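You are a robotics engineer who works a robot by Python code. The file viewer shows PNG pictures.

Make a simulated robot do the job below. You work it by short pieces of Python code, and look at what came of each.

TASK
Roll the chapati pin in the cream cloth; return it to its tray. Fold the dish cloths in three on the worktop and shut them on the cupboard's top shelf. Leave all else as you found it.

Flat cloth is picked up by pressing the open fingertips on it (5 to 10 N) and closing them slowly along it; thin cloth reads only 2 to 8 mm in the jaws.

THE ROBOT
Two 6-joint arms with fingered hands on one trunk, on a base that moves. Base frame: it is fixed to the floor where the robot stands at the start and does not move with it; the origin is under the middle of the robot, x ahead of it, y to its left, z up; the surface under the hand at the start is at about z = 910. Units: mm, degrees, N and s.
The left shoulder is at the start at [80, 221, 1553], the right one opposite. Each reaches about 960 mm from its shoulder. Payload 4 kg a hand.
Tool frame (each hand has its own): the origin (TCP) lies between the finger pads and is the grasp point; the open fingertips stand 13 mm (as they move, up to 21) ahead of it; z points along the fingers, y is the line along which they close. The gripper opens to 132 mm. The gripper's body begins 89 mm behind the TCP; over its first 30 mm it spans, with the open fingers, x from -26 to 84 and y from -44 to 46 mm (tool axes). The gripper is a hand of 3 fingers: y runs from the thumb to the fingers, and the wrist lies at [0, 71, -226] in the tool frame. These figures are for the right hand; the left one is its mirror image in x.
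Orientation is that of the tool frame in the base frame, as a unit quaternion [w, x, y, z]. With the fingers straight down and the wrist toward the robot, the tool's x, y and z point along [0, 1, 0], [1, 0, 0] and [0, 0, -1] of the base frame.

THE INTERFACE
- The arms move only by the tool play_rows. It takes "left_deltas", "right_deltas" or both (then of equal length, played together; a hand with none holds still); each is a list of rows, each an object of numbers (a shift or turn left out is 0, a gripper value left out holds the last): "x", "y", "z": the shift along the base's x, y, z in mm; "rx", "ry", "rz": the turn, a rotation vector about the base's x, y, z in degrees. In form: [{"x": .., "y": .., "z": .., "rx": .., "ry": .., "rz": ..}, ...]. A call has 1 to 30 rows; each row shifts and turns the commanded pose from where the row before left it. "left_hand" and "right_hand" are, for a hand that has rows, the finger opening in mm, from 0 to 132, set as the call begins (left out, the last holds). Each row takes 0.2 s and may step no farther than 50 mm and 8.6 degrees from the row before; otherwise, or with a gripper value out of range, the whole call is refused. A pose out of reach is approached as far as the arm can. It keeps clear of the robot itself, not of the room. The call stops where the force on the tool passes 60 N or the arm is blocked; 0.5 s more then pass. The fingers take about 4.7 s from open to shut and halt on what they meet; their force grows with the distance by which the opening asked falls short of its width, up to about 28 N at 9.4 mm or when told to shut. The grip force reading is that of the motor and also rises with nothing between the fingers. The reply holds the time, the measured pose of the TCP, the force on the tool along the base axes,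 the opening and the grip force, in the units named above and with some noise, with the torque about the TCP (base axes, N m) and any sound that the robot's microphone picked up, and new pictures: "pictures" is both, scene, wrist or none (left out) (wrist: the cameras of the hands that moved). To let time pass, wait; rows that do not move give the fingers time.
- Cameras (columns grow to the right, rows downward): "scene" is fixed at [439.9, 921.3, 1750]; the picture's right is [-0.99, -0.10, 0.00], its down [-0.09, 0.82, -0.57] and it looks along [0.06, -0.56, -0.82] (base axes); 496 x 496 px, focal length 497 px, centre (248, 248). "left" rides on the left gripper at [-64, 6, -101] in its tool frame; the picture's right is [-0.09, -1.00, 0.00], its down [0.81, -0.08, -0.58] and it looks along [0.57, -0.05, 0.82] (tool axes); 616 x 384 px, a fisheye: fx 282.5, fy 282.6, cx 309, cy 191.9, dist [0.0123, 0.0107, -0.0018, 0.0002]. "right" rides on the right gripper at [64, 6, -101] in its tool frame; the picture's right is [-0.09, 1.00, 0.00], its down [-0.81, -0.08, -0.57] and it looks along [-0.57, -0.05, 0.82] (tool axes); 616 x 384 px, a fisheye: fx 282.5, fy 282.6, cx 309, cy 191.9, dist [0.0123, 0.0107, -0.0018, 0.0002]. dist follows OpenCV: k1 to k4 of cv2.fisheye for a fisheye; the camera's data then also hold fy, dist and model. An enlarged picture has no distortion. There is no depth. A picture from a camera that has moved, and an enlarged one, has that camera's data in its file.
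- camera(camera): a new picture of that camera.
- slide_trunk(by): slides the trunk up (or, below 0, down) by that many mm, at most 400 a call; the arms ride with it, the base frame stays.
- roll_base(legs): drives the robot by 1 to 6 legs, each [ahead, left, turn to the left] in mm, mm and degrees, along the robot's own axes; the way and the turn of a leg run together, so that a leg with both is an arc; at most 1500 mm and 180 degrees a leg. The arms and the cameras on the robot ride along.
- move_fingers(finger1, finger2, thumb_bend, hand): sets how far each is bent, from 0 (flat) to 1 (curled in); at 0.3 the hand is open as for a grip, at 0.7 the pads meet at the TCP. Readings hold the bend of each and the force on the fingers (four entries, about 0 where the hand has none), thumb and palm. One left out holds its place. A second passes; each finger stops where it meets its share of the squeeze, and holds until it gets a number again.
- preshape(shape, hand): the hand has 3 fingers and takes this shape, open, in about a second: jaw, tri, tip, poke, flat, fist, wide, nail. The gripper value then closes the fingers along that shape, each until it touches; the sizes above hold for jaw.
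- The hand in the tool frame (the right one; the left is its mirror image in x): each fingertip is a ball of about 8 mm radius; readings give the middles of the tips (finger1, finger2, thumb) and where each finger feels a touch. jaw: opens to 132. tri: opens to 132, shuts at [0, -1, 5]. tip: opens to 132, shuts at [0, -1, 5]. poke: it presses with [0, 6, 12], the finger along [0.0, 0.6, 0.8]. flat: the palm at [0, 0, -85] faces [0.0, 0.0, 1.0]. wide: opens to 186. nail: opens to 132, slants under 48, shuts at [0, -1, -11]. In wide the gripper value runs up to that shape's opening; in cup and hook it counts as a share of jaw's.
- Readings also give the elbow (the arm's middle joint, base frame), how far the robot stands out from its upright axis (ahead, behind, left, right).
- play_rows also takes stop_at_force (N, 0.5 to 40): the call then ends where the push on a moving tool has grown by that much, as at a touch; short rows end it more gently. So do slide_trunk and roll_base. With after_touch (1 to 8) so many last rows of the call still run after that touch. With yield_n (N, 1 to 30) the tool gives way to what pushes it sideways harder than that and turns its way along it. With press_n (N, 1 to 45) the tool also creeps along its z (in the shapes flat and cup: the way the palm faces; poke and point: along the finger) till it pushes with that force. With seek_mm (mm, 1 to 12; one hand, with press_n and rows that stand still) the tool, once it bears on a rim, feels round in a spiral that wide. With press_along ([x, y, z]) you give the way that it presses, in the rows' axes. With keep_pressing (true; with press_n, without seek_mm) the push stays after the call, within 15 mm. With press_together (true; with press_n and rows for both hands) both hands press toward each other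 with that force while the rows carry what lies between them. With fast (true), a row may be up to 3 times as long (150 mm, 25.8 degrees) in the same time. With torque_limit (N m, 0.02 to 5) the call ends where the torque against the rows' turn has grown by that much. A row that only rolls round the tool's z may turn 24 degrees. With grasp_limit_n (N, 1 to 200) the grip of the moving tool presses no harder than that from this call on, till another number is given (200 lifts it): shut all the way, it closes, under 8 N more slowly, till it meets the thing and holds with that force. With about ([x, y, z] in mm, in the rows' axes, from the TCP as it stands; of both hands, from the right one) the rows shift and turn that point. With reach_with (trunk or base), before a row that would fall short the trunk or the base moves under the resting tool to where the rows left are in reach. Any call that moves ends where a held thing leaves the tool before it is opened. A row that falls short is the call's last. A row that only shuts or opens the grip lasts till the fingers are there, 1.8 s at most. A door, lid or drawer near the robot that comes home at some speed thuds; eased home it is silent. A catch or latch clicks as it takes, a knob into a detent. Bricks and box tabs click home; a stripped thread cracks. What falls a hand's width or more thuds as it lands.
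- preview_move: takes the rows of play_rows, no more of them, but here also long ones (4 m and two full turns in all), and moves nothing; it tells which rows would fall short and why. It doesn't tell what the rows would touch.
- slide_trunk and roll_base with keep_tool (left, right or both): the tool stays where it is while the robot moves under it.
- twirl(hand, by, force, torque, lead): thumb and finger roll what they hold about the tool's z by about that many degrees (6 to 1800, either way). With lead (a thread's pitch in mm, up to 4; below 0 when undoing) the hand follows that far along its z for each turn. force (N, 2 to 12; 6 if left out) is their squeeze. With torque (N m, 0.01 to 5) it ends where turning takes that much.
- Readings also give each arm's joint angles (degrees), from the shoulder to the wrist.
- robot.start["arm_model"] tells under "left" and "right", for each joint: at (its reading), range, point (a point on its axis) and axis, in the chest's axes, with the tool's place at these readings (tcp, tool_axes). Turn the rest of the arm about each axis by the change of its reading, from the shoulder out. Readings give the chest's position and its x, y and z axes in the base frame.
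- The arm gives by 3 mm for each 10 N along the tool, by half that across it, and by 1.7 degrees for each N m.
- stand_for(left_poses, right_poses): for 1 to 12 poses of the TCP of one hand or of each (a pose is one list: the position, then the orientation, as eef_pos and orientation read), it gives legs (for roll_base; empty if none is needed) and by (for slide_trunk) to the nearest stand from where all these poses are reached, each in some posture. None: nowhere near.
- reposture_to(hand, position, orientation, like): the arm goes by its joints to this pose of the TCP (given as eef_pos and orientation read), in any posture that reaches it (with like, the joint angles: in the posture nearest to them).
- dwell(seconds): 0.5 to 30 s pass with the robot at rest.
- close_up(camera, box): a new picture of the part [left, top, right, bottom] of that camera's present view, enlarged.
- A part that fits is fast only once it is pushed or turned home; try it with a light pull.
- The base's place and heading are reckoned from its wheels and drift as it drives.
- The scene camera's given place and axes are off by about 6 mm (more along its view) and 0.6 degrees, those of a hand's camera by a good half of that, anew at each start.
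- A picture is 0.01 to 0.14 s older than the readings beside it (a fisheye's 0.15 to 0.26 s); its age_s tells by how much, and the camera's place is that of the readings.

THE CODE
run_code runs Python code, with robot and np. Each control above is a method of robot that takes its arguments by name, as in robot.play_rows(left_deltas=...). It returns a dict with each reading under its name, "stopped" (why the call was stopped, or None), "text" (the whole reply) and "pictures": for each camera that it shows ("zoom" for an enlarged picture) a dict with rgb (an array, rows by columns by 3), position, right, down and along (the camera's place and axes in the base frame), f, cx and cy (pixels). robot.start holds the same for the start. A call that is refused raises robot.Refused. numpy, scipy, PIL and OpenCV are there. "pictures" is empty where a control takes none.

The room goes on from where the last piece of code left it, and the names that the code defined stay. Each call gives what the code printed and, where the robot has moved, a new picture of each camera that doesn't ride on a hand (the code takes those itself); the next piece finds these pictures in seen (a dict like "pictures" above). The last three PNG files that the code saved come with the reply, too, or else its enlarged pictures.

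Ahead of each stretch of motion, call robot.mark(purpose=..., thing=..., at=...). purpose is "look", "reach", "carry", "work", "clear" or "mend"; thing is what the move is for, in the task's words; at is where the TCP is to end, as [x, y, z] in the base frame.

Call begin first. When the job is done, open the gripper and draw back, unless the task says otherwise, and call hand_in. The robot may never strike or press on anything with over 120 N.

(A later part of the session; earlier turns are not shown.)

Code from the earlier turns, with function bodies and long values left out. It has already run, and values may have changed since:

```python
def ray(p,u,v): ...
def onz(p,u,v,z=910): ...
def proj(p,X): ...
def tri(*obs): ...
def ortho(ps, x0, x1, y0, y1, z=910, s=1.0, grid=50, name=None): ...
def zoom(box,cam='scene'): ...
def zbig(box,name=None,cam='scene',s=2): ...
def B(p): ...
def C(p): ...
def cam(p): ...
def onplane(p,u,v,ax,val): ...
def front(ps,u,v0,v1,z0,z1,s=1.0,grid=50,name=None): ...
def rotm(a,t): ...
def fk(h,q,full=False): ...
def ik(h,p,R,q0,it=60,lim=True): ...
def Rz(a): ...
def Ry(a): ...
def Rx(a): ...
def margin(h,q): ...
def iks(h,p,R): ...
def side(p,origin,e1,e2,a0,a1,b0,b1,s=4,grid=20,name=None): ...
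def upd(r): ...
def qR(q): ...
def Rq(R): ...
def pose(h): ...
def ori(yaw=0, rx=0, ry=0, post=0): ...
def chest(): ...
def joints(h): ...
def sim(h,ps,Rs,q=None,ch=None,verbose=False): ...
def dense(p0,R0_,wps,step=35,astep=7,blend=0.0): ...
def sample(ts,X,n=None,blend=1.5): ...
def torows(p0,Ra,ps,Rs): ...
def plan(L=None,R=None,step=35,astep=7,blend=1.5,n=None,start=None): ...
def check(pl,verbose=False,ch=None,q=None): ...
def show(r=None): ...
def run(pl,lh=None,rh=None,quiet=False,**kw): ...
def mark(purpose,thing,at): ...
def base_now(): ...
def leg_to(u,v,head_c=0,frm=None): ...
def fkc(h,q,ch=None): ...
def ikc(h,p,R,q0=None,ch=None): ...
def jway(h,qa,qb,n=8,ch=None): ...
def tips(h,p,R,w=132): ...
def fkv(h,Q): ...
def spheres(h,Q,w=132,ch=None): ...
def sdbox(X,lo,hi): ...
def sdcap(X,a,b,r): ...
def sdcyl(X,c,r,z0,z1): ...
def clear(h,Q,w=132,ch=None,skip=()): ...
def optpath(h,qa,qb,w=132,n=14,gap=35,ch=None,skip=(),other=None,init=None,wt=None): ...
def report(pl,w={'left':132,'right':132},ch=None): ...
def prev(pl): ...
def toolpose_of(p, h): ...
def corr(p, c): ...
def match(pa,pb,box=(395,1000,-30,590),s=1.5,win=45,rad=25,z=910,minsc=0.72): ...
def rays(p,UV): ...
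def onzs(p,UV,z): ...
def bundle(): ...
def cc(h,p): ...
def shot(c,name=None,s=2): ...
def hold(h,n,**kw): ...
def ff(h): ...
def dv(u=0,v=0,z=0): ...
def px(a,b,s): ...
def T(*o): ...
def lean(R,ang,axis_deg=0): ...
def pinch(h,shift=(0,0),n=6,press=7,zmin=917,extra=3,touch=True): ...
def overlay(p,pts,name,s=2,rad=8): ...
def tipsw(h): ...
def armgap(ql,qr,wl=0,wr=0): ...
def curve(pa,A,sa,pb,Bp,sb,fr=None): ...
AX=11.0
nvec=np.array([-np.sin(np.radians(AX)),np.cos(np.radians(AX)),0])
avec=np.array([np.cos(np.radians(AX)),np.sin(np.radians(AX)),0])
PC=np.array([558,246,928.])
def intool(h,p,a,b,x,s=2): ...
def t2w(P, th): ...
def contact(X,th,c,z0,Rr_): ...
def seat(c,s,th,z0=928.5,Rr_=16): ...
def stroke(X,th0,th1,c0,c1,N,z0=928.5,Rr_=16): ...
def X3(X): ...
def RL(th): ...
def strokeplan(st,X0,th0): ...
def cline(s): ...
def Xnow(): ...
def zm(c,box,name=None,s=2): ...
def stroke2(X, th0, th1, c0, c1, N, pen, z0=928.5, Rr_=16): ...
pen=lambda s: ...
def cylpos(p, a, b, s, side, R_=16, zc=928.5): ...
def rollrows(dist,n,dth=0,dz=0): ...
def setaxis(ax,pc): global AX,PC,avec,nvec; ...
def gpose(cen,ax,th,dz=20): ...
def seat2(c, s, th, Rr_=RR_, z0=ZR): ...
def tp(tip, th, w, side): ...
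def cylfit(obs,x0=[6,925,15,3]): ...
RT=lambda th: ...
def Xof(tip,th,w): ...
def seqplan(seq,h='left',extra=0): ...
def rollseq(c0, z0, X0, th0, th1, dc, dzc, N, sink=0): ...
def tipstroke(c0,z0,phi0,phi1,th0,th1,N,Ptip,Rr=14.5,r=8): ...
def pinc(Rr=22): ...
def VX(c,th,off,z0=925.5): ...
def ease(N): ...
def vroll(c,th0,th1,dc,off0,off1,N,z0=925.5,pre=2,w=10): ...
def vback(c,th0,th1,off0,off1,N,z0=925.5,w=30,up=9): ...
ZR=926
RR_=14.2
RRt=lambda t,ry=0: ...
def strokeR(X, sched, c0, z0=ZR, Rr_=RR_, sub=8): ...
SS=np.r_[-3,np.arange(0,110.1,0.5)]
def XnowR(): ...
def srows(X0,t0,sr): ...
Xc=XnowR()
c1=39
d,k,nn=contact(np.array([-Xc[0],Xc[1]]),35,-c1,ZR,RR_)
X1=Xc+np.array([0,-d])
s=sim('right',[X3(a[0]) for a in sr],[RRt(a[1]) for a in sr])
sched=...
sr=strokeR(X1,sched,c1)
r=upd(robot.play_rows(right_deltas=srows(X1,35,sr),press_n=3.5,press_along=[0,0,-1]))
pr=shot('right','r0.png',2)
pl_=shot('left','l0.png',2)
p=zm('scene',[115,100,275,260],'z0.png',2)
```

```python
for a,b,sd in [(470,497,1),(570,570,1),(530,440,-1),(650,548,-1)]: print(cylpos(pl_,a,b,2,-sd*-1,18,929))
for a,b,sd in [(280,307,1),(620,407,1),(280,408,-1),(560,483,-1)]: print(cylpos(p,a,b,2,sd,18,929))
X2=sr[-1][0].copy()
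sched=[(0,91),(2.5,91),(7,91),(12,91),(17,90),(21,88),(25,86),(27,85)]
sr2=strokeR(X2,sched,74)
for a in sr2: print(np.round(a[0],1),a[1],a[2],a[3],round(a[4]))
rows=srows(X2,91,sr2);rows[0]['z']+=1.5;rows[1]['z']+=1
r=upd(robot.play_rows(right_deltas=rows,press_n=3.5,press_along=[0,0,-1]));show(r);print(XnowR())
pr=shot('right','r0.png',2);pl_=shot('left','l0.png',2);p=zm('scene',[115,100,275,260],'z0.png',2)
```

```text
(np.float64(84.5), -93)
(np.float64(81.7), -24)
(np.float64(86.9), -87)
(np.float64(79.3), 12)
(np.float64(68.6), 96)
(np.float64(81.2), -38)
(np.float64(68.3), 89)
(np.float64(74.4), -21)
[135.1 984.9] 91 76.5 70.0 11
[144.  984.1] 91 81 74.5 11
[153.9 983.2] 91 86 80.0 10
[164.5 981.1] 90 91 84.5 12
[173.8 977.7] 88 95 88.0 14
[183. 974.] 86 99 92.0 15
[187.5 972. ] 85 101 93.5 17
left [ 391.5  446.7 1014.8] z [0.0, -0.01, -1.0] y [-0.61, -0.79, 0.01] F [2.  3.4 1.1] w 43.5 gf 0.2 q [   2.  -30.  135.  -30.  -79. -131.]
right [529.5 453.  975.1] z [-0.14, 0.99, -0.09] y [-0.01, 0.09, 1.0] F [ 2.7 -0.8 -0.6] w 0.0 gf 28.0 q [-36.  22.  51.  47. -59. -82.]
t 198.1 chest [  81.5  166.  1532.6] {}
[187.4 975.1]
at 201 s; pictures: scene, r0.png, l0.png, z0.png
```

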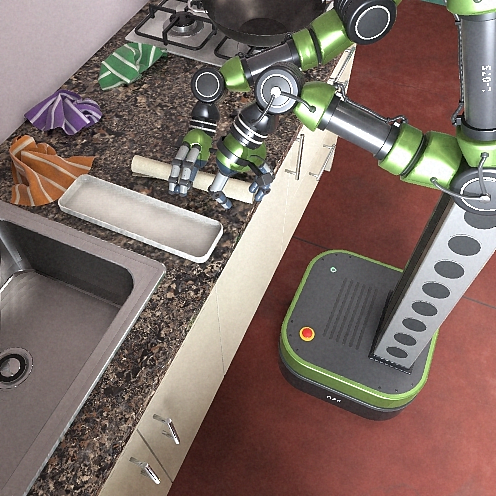

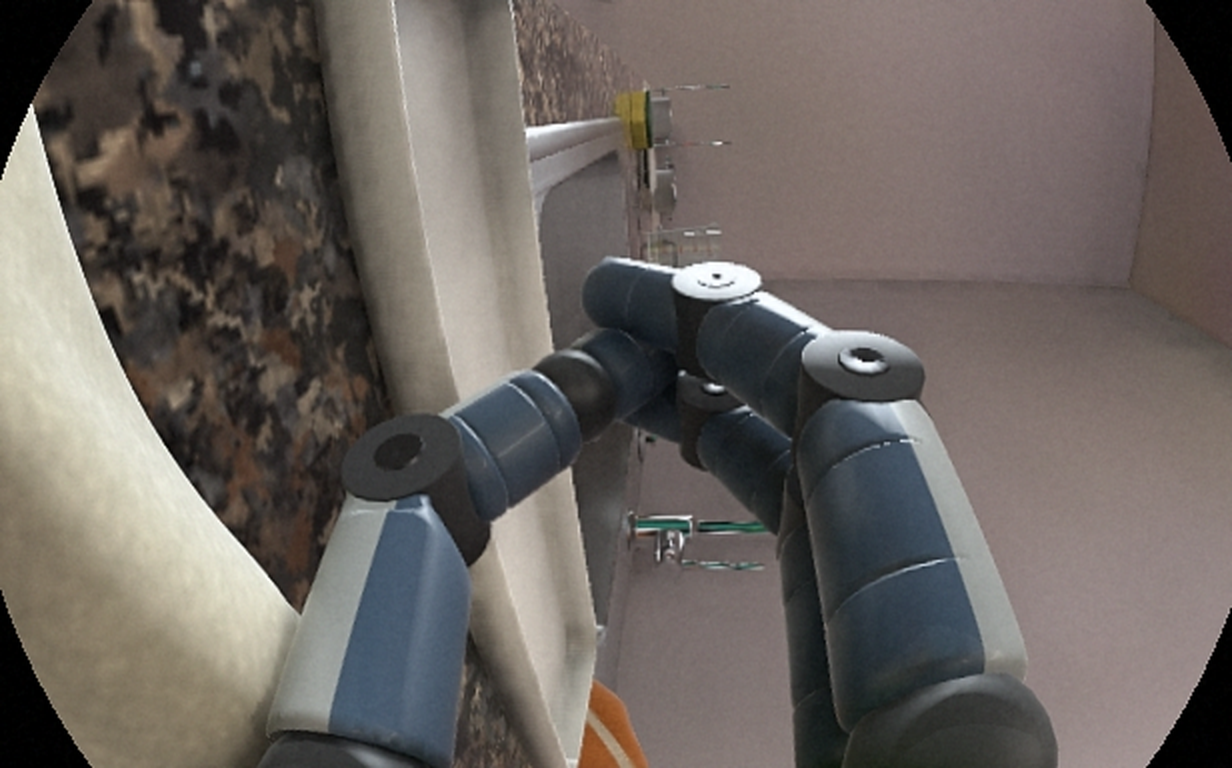

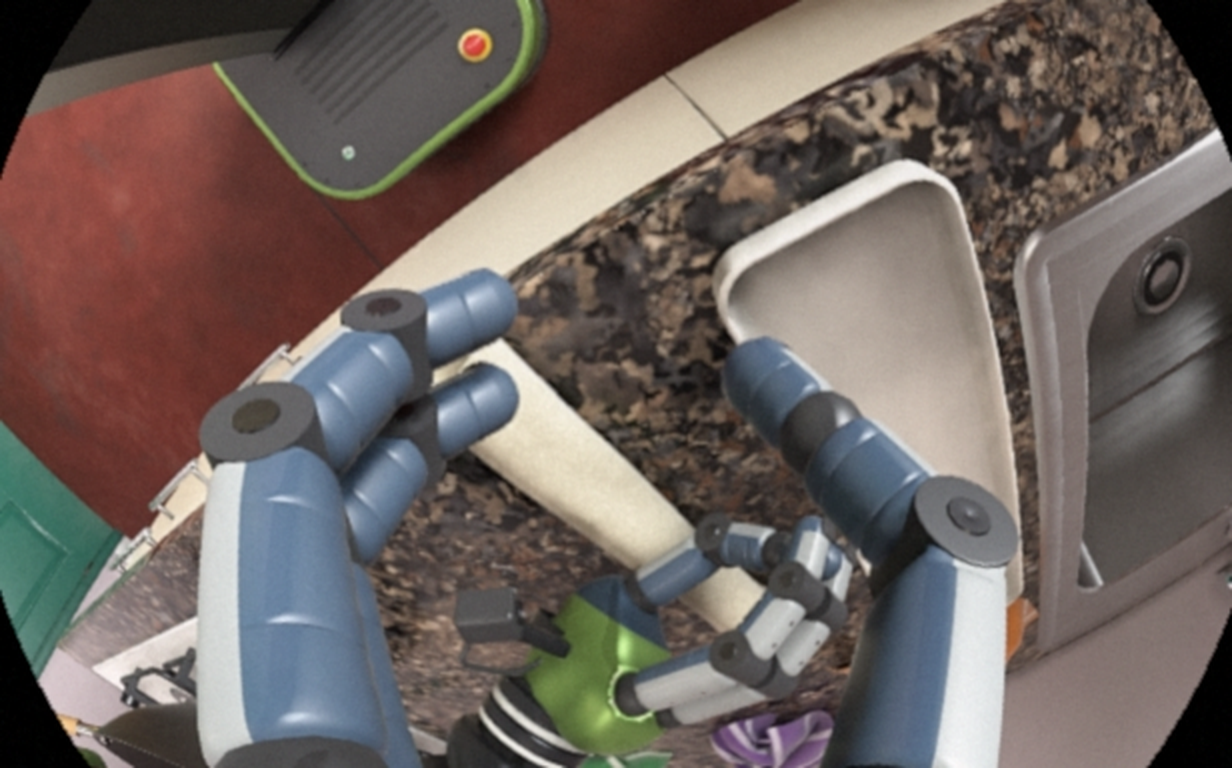

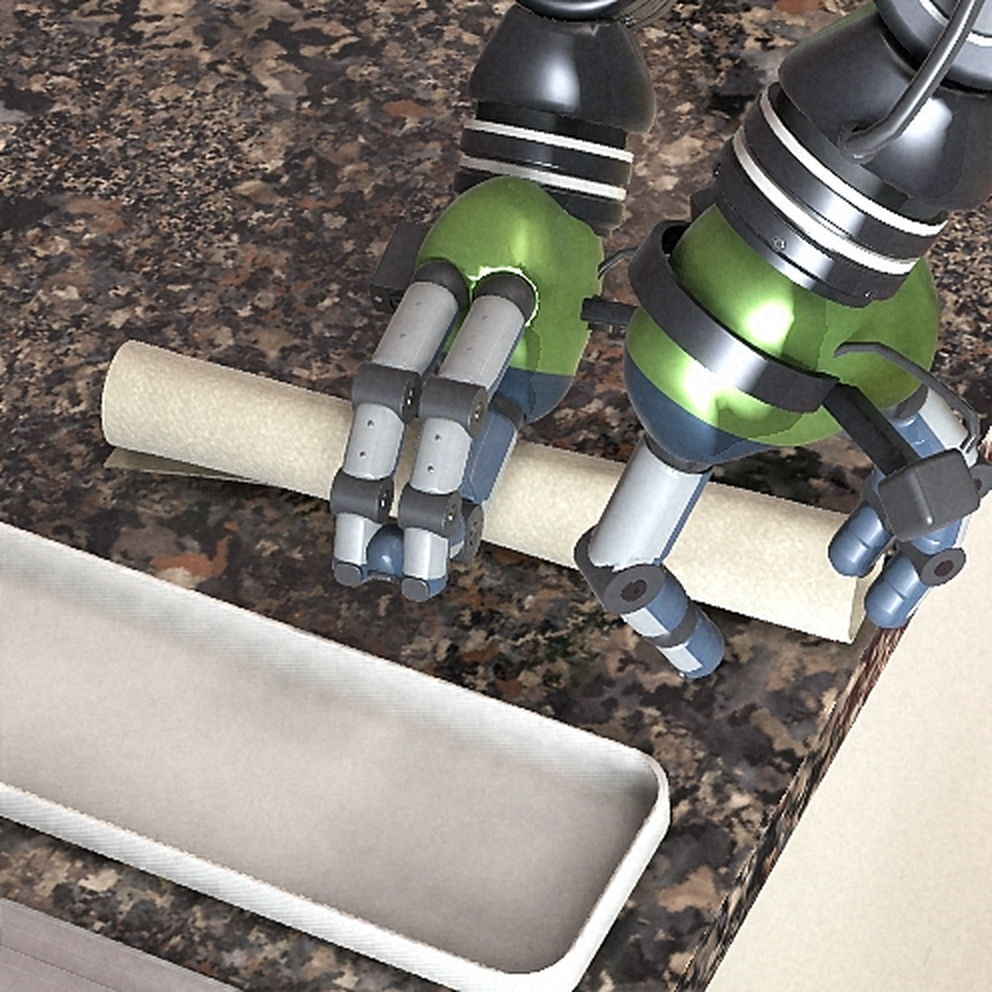

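```python
X3_=sr2[-1][0].copy()
sr3=strokeR(X3_,[(0,85),(2,84.5),(5,83.5),(8,82.5),(9,82)],101)
for a in sr3: print(np.round(a[0],1),a[1],a[2],a[3],round(a[4]))
r=upd(robot.play_rows(right_deltas=srows(X3_,85,sr3),press_n=3.5,press_along=[0,0,-1]));show(r);print(XnowR())
p1=zm('scene',[115,100,275,260],'z1.png',2)
mark('clear','the rolled cream cloth',pose('right')[0]+[0,0,14])
r=upd(robot.play_rows(right_deltas=[dv(0,0,2),dv(0,0,4),dv(0,0,5),dv(0,0,3)]));print(XnowR())
pl_=shot('left','l0.png',2);p=zm('scene',[115,100,275,260],'z0.png',2)
```

```text
[191.7 970.7] 84.5 103 95.5 17
[198.1 968.3] 83.5 106 98.5 17
[204.4 965.8] 82.5 109 101.0 19
[206.6 964.7] 82 110 102.0 19
left [ 391.4  446.4 1014.7] z [0.0, -0.01, -1.0] y [-0.61, -0.79, 0.01] F [2.1 3.7 1. ] w 43.5 gf 0.1 q [   2.  -30.  135.  -30.  -79. -131.]
right [526.9 471.2 967.7] z [-0.14, 0.98, -0.15] y [-0.02, 0.15, 0.99] F [ 2.6 -1.8  1.2] w 0.0 gf 27.6 q [-38.  24.  49.  43. -58. -78.]
t 203.9 chest [  81.1  165.8 1532.7] {}
[205.8 967.7]
[206.5 980.6]
at 207 s; pictures: scene, z1.png, l0.png, z0.png
```

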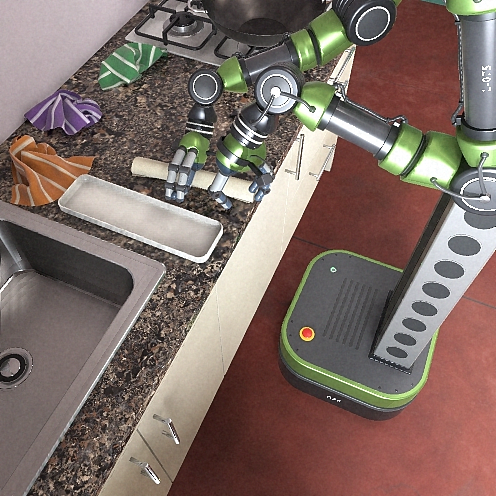

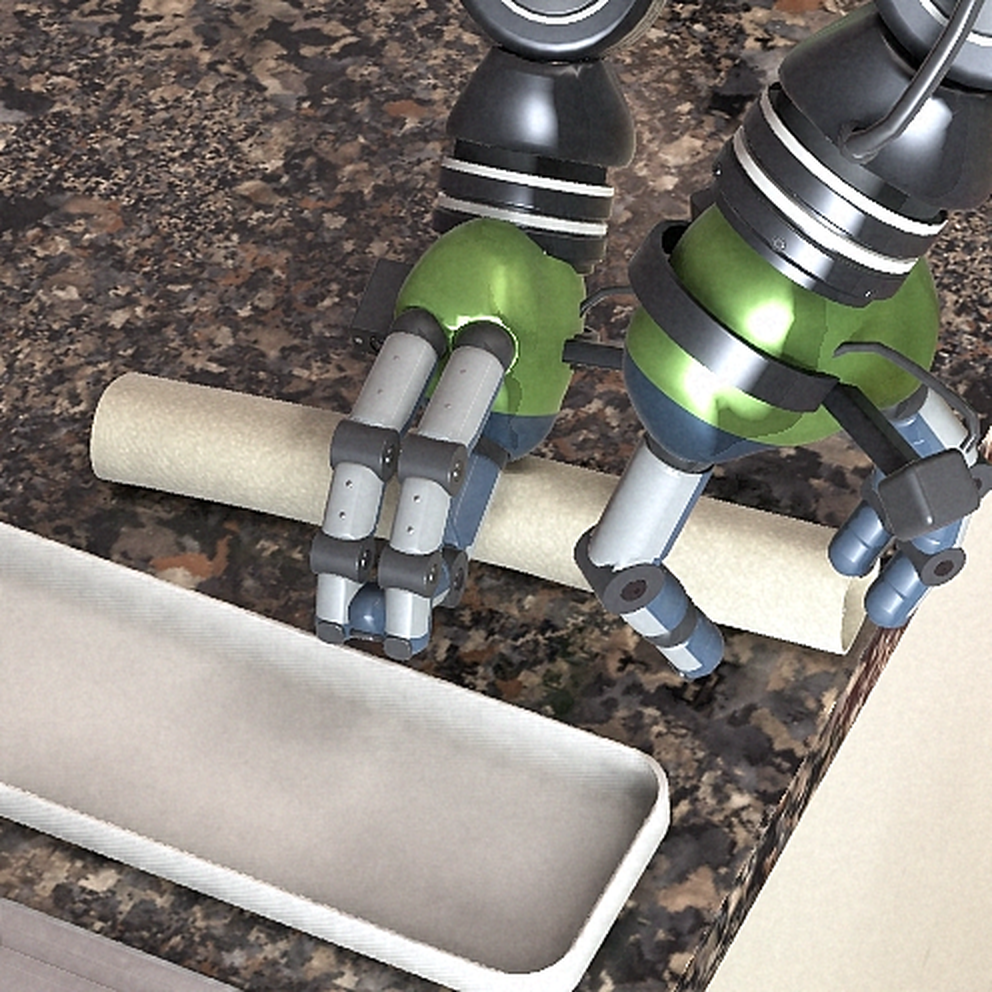

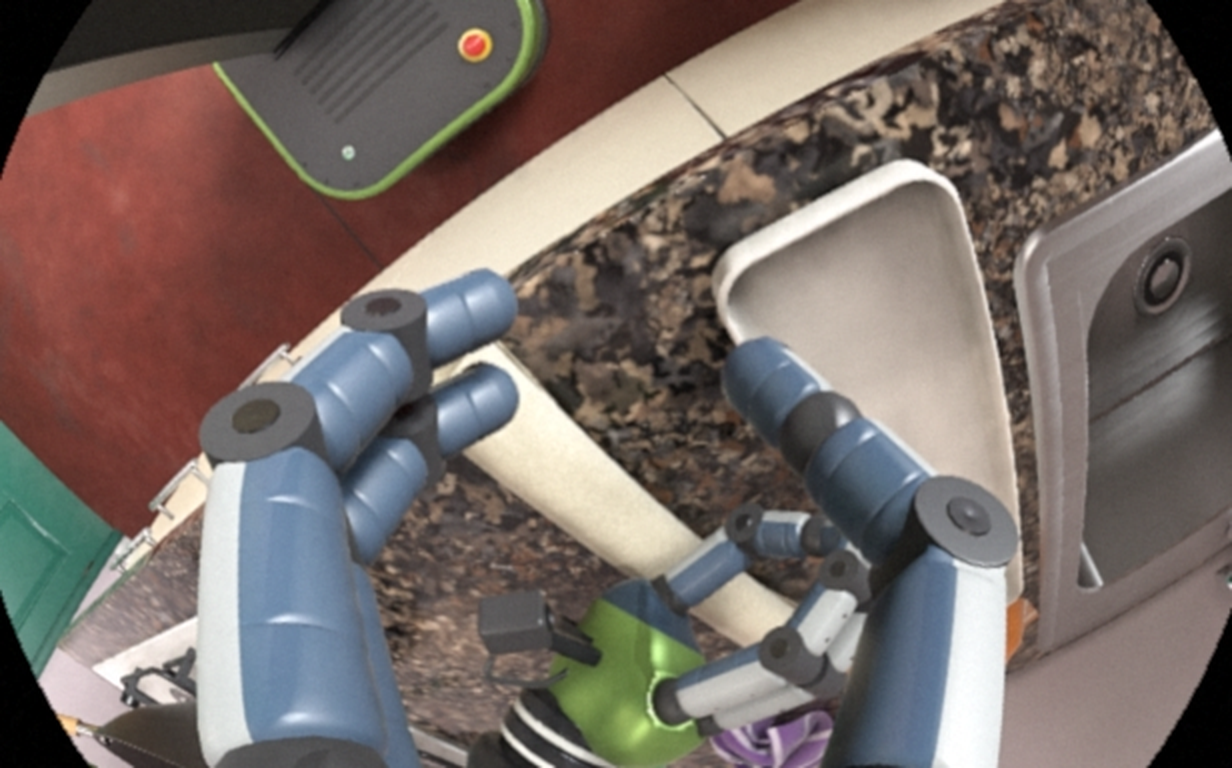

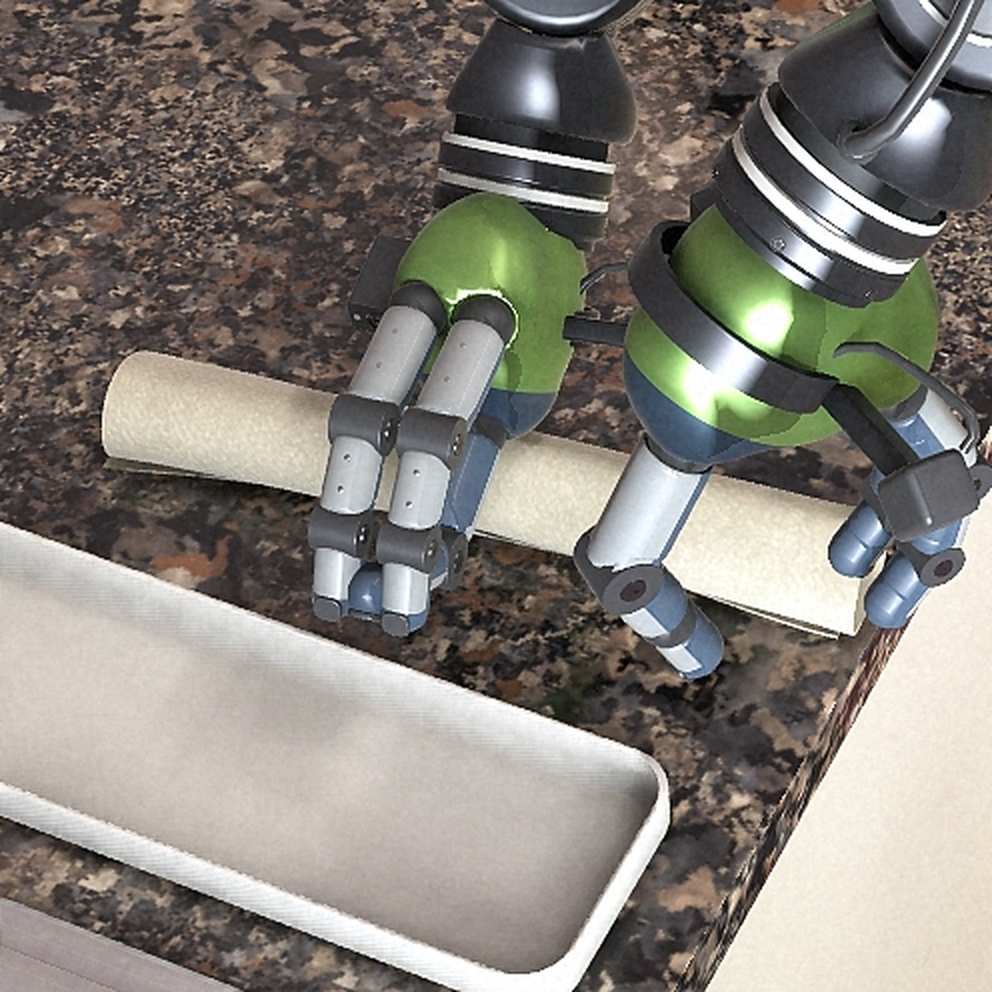

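```python
pl_=shot('left','l0.png',2);p=zm('scene',[115,100,275,260],'z0.png',2)
pr=shot('right','r0.png',2)
```

```text
at 211 s; pictures: l0.png, z0.png, r0.png
```

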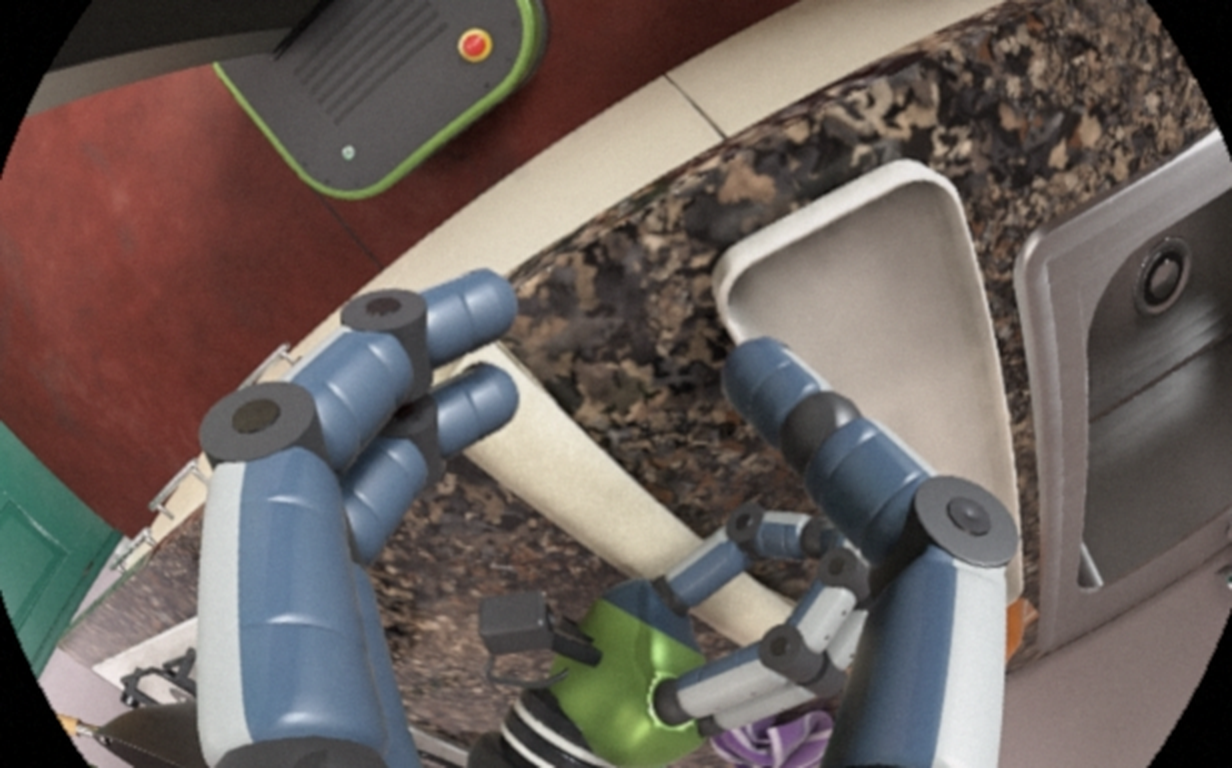

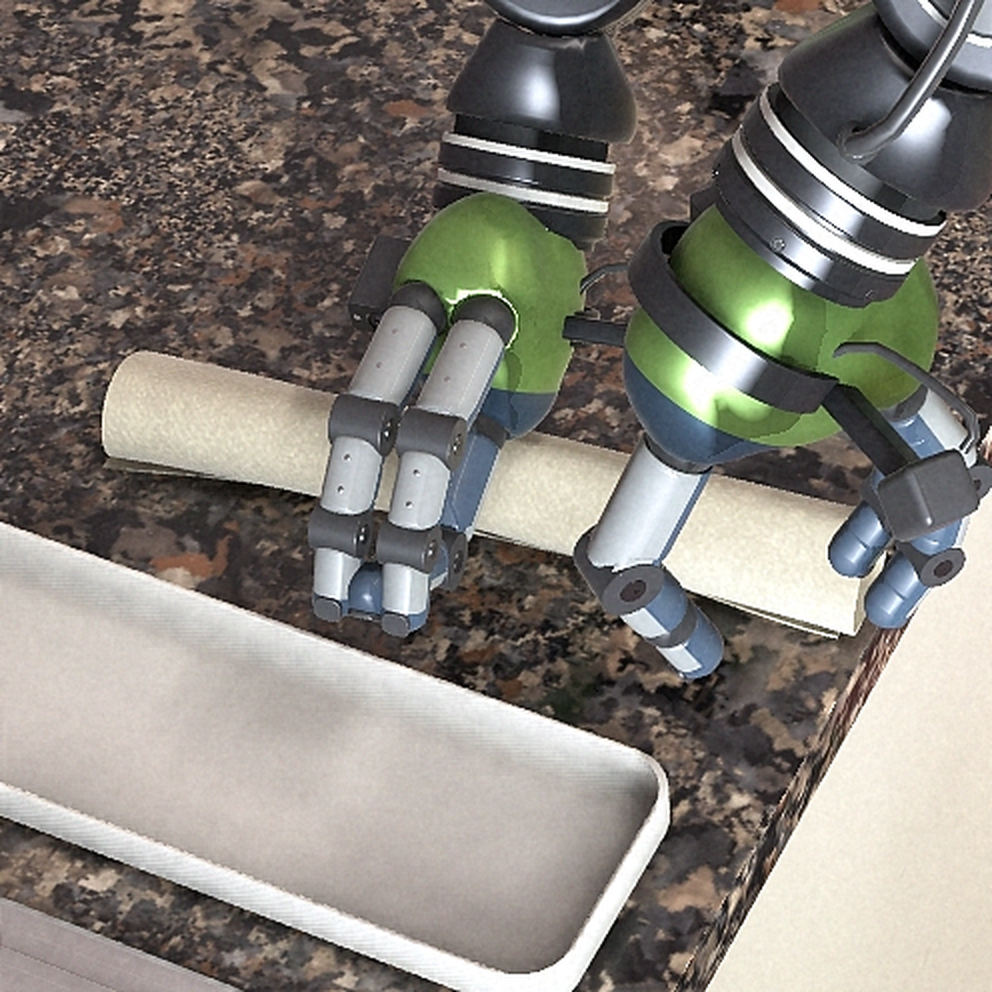

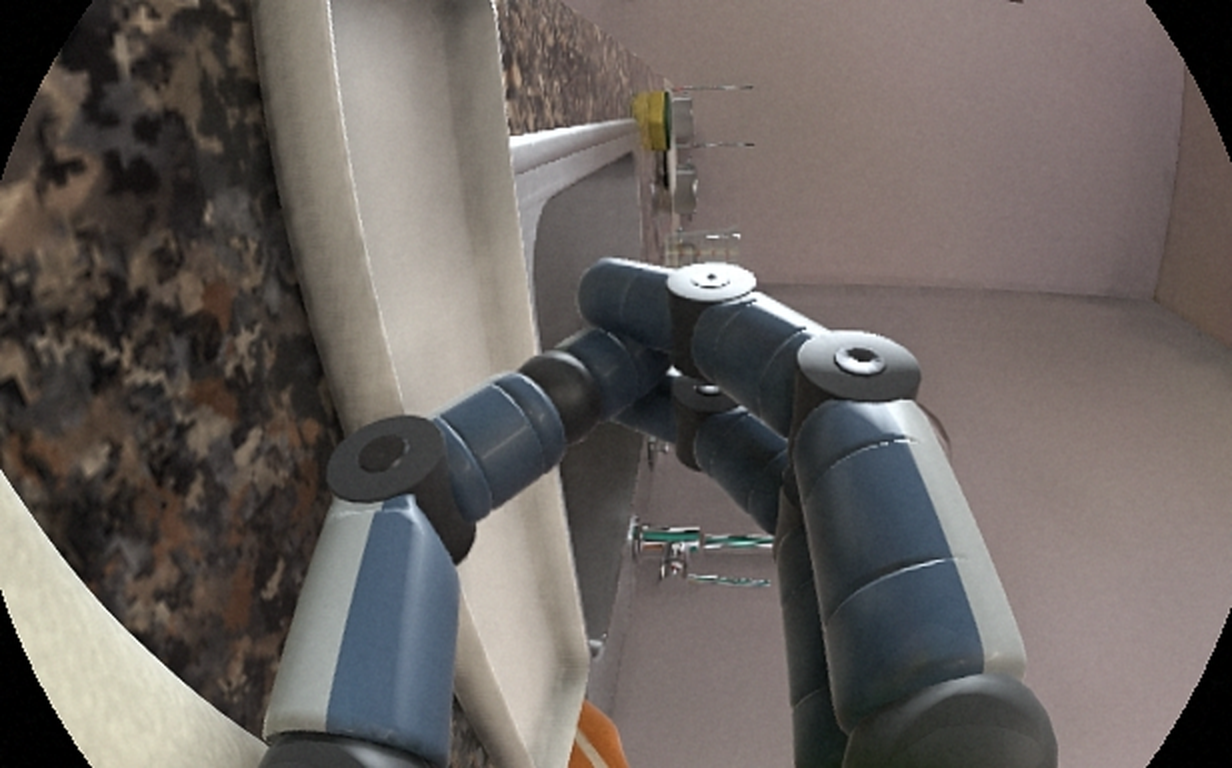

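```python
obs=[(pl_,a,b,2) for a,b in [(480,468),(550,522),(620,570),(540,392),(610,462),(680,520),(720,630),(780,597)]]+[(p,a,b,2) for a,b in [(200,364),(300,387),(580,443),(760,487),(200,472),(300,491),(530,543),(780,617)]]+[(pr,a,b,2) for a,b in [(20,510),(110,612),(220,715)]]
x,f=cylfit(obs,[120,928,18,8]);print(x,f)
print(onz(p,*px(103,425,2),930),onz(p,*px(862,590,2),930))
```

```text
[118.8 921.7  20.1   7.6] [ 0.5  1.3  0.8  3.1 -0.3  0.1 -2.2  2.5 -0.8 -1.   1.4  0.1 -1.3 -2.7 -3.1  2.6 -0.3 -0.1 -0.6]
[677.9 404.5 930. ] [398.6 363.1 930. ]
at 211 s; pictures: none, as the robot has not moved
```

```python
setaxis(7.6,[541,366.3,927])
G=lambda th,ax=AX: lean(ori(-90+ax),th,ax)
g0=np.array(PC)+[0,0,2.6]
plB=plan(R=[(pose('right')[0]+[2,-15,40],RRt(76),35),([510,280,1050],RRt(35),45),([480,110,1050],ori(100,0,-10),40)],
         L=[([400,450,1022],ori(-122),4),([470,430,1025],ori(-100),20),(g0+[0,0,45],G(-5),30),(g0+[0,0,16],G(-5),14)])
ok=check(plB);report(plB,{'left':56,'right':34})
pv=robot.preview_move(left_deltas=plB['left']['rows'],right_deltas=plB['right']['rows'])['text'];print(pv[:300])
```

```text
left rows 14 maxerr 0.1 margin [ 91.  37.  13. 119.   2.  41.] qend [ -16.    4.   92.  -44. -111.  -78.] dq 7 minelbow z 1156 minwrist z 1164
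right rows 14 maxerr 41.1 margin [ 66.  65.  31. 115.   0.  92.] qend [ -41.   -1.  116.  -49. -115.  -80.] dq 11 minelbow z 1157 minwrist z 1098
left {'counter': 18, 'wall': 393, 'wok': 214, 'wokh': 427, 'wokl': 306, 'hob': 304, 'tray': 51}
right {'counter': 38, 'wall': 390, 'wok': 85, 'wokh': 197, 'wokl': 259, 'hob': 156, 'tray': 22}
arm-arm -9 (np.int64(8), np.int64(8), np.int64(8))
right hand would fall short: row 8, 9, 10, 11, 12, 13 (row 8: joint 5 at its end (1 is at the shoulder); short by 5.0 mm and 1.0 degrees; no clear posture reaches the last pose from here; it does with the base 0.0 mm ahead and 100.0 to the left; it does with the tool turned by [9.0, -12.0, 2.0] degr
at 214 s; pictures: scene
```

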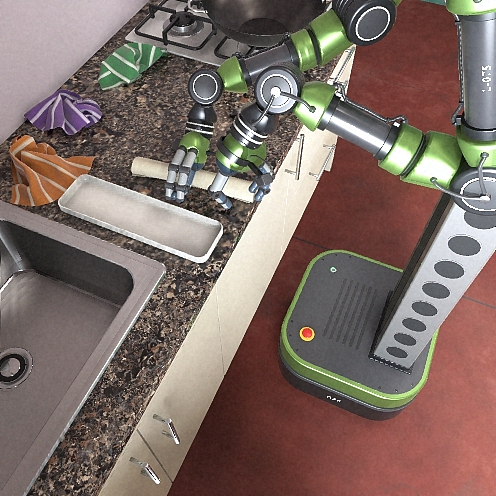

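```python
plB=plan(R=[(pose('right')[0]+[2,-25,32],RRt(76),40),([510,280,1025],RRt(48,-6),48),([495,130,1015],RRt(22,-16),48),([490,90,1010],ori(105,0,-22),12)],
         L=[([398,452,1018],ori(-125),1.6),([470,435,1018],ori(-100),24),(g0+[0,0,45],G(-5),32),(g0+[0,0,16],G(-5),16)])
ok=check(plB);report(plB,{'left':56,'right':34})
pv=robot.preview_move(left_deltas=plB['left']['rows'],right_deltas=plB['right']['rows'])['text'];print(pv[:300])
```

```text
left rows 16 maxerr 0.1 margin [ 91.  37.  13. 118.   2.  41.] qend [ -16.    4.   92.  -44. -111.  -78.] dq 8 minelbow z 1156 minwrist z 1164
right rows 16 maxerr 0.2 margin [ 64.  56.  29. 112.   8.  98.] qend [ -43.  -10.  115.  -52. -106.  -69.] dq 12 minelbow z 1156 minwrist z 1096
left {'counter': 18, 'wall': 393, 'wok': 214, 'wokh': 427, 'wokl': 306, 'hob': 304, 'tray': 51}
right {'counter': 36, 'wall': 390, 'wok': 57, 'wokh': 179, 'wokl': 261, 'hob': 109, 'tray': 20}
arm-arm 53 (np.int64(15), np.int64(10), np.int64(8))
every row is in reach
left fingertips at the last pose, as now bent (base frame): [[611.0, 153.0, 937.0], [634.0, 149.0, 938.0], [633.0, 211.0, 945.0]]
right fingertips at the last pose, as now bent (base frame): [[484.0, -66.0, 1003.0], [506.0, -67.0, 1012.0], [494.0, -64.0, 1010.0]]
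at 216 s; pictures: scene
```

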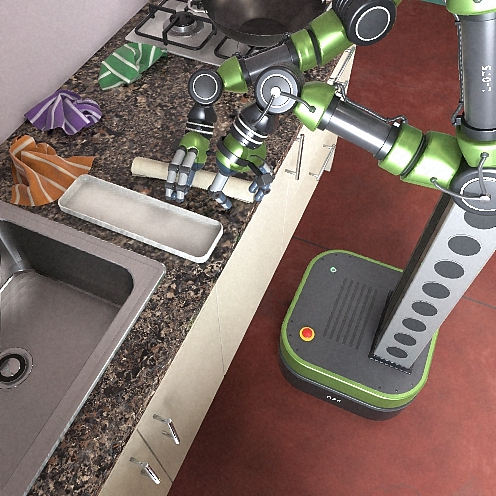

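```python
mark('reach','the rolled cream cloth with the chapati pin',g0)
r=run(plB,lh=58,rh=34,grasp_limit_n=10)
pl_=shot('left','l0.png',2);pr=shot('right','r0.png',2)
```

```text
left [541.  365.3 946.4] z [-0.02, 0.09, -1.0] y [0.13, -0.99, -0.09] F [2.  2.8 2. ] w 57.5 gf 0.1 q [ -16.    4.   93.  -44. -111.  -78.]
right [ 489.9   89.3 1010.5] z [0.38, -0.0, -0.93] y [-0.23, 0.97, -0.1] F [-2.   1.3  2.6] w 32.5 gf 0.1 q [ -43.  -10.  116.  -52. -106.  -69.]
t 220.4 chest [  82.1  165.1 1532.7] {}
at 220 s; pictures: scene, l0.png, r0.png
```

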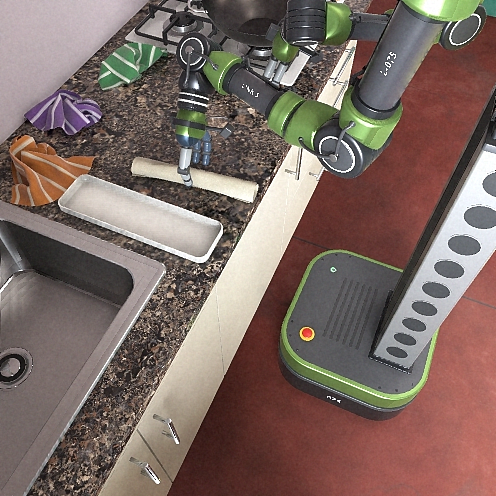

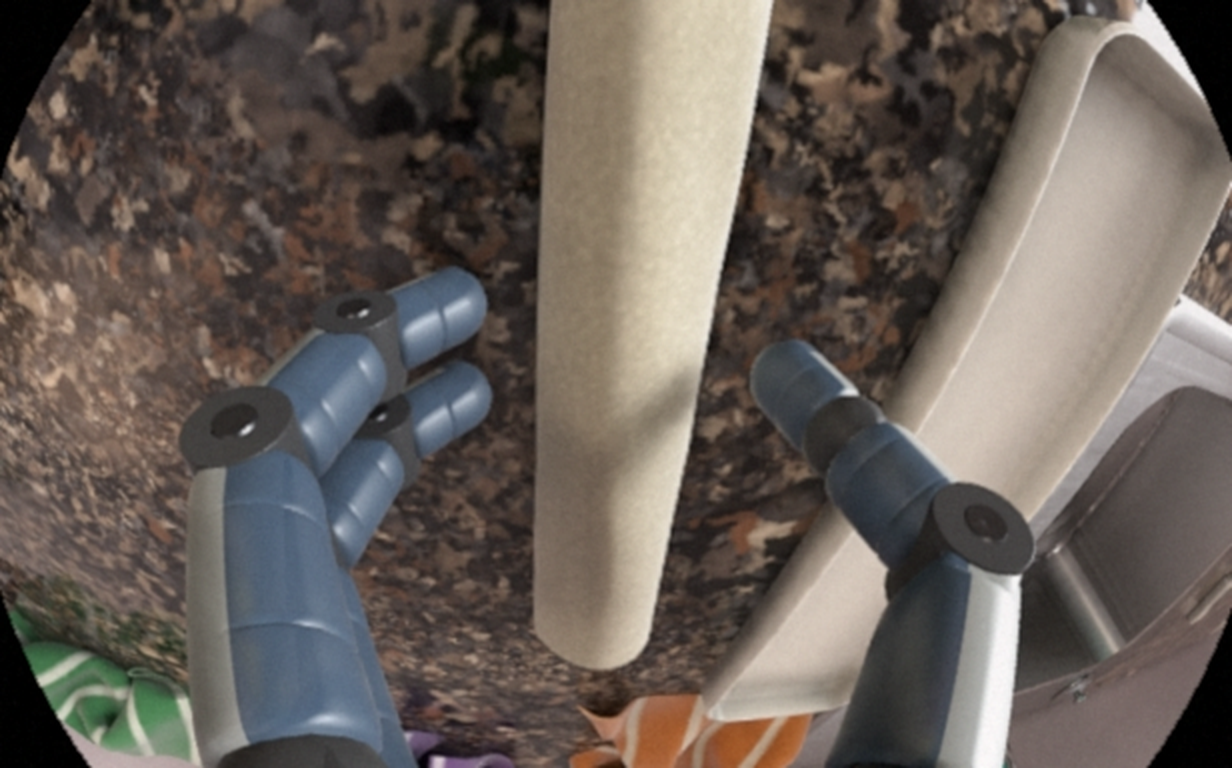

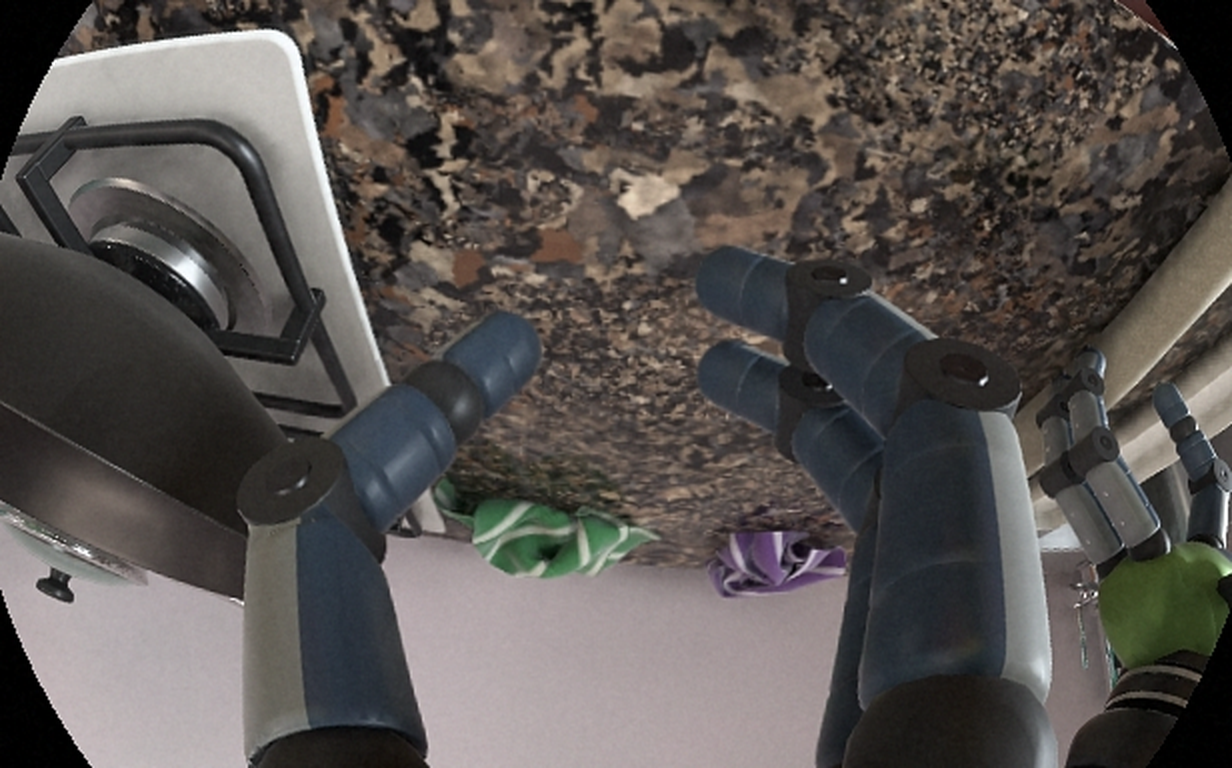

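```python
for a,b,sd in [(548,20,1),(538,250,1),(535,450,1),(768,20,-1),(722,250,-1),(686,450,-1)]: print(cylpos(pl_,a,b,2,sd,17,927))
pl=plan(L=[(np.array(PC)+nvec*0.5+[0,0,3.3],G(-2),6)],blend=1);r=run(pl,quiet=True)
r=hold('left',6,left_hand=14,grasp_limit_n=12);show(r);ff('left');print(tipsw('left'))
pl_=shot('left','l0.png',2)
```

```text
(np.float64(-2.6), -70)
(np.float64(-2.4), -20)
(np.float64(-2.7), 38)
(np.float64(6.1), -74)
(np.float64(4.3), -24)
(np.float64(5.2), 33)
left [541.  366.4 930.2] z [-0.0, 0.04, -1.0] y [0.14, -0.99, -0.04] F [2.3 2.5 3.4] w 24.5 gf 12.0 q [ -14.    3.   92.  -41. -108.  -77.]
right [ 489.9   89.6 1010.8] z [0.38, -0.0, -0.93] y [-0.24, 0.97, -0.1] F [-2.   0.6  2.5] w 32.5 gf 0.1 q [ -43.  -10.  116.  -52. -106.  -69.]
t 223.6 chest [  82.1  164.8 1532.7] {}
left ff [0.5, 0.2, 0.1, 0.1, 0.4, 0.0] tips [[-12.3, 22.0, 6.0], [12.5, 22.6, 6.4], [-0.2, -21.8, 4.2]] bend [0.61, 0.61, 0.63]
[[531.9 343.2 923.3]
 [556.5 346.  923. ]
 [537.8 388.1 926.8]]
at 224 s; pictures: scene, l0.png
```

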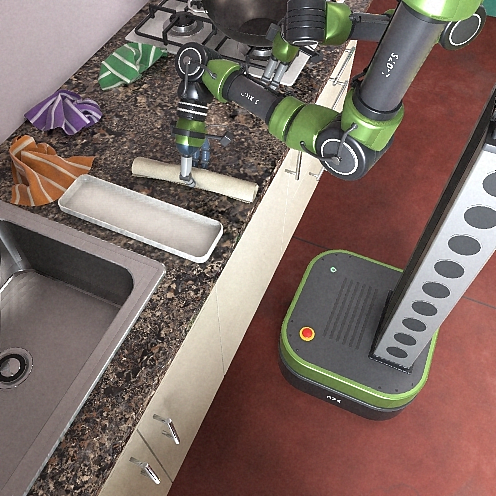

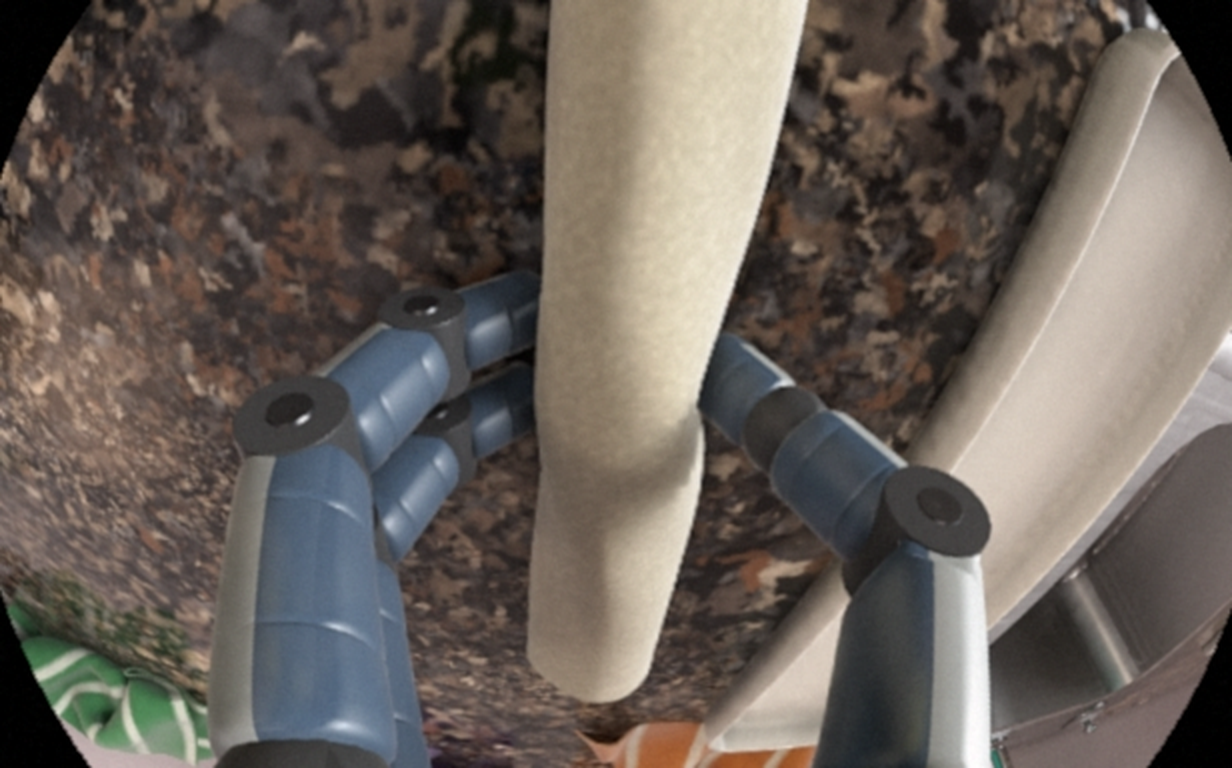

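```python
p0=pose('left')[0]
mark('carry','the rolled chapati pin to its tray',[596,510,934])
pl=plan(L=[(p0+[0,0,10],G(-2),5),(p0+[4,8,48],G(0,6.5),14),([585,490,982],G(3,1),24),([596,526,972],G(4,0),14)])
ok=check(pl);report(pl,{'left':30,'right':34})
if ok:
    r=run(pl);ff('left')
    pl_=shot('left','l0.png',2);p=zm('scene',[45,130,245,300],'z0.png',2);pr=shot('right','r0.png',2)
```

```text
left rows 15 maxerr 0.2 margin [ 93.  70.  48. 123.   4.  66.] qend [  11.   10.   91.  -35.  -93. -106.] dq 3 minelbow z 1161 minwrist z 1155
left {'counter': 6, 'wall': 350, 'wok': 221, 'wokh': 435, 'wokl': 313, 'hob': 309, 'tray': 22}
arm-arm 62 (np.int64(2), np.int64(10), np.int64(8))
left [596.2 527.5 971.5] z [0.0, -0.07, -1.0] y [0.0, -1.0, 0.07] F [1.3 2.4 0.3] w 24.5 gf 11.6 q [  11.   10.   92.  -35.  -93. -106.]
right [ 490.1   90.7 1010.7] z [0.37, -0.0, -0.93] y [-0.23, 0.97, -0.1] F [-2.   0.4  3. ] w 32.5 gf 0.0 q [ -43.  -10.  116.  -52. -106.  -69.]
t 227.6 chest [  82.5  165.7 1532.6] {}
left ff [0.5, 0.2, 0.0, 0.0, 0.4, 0.0] tips [[-12.3, 22.0, 6.0], [12.3, 22.4, 5.7], [-0.2, -21.8, 4.2]] bend [0.61, 0.61, 0.63]
at 230 s; pictures: scene, l0.png, z0.png, r0.png
```

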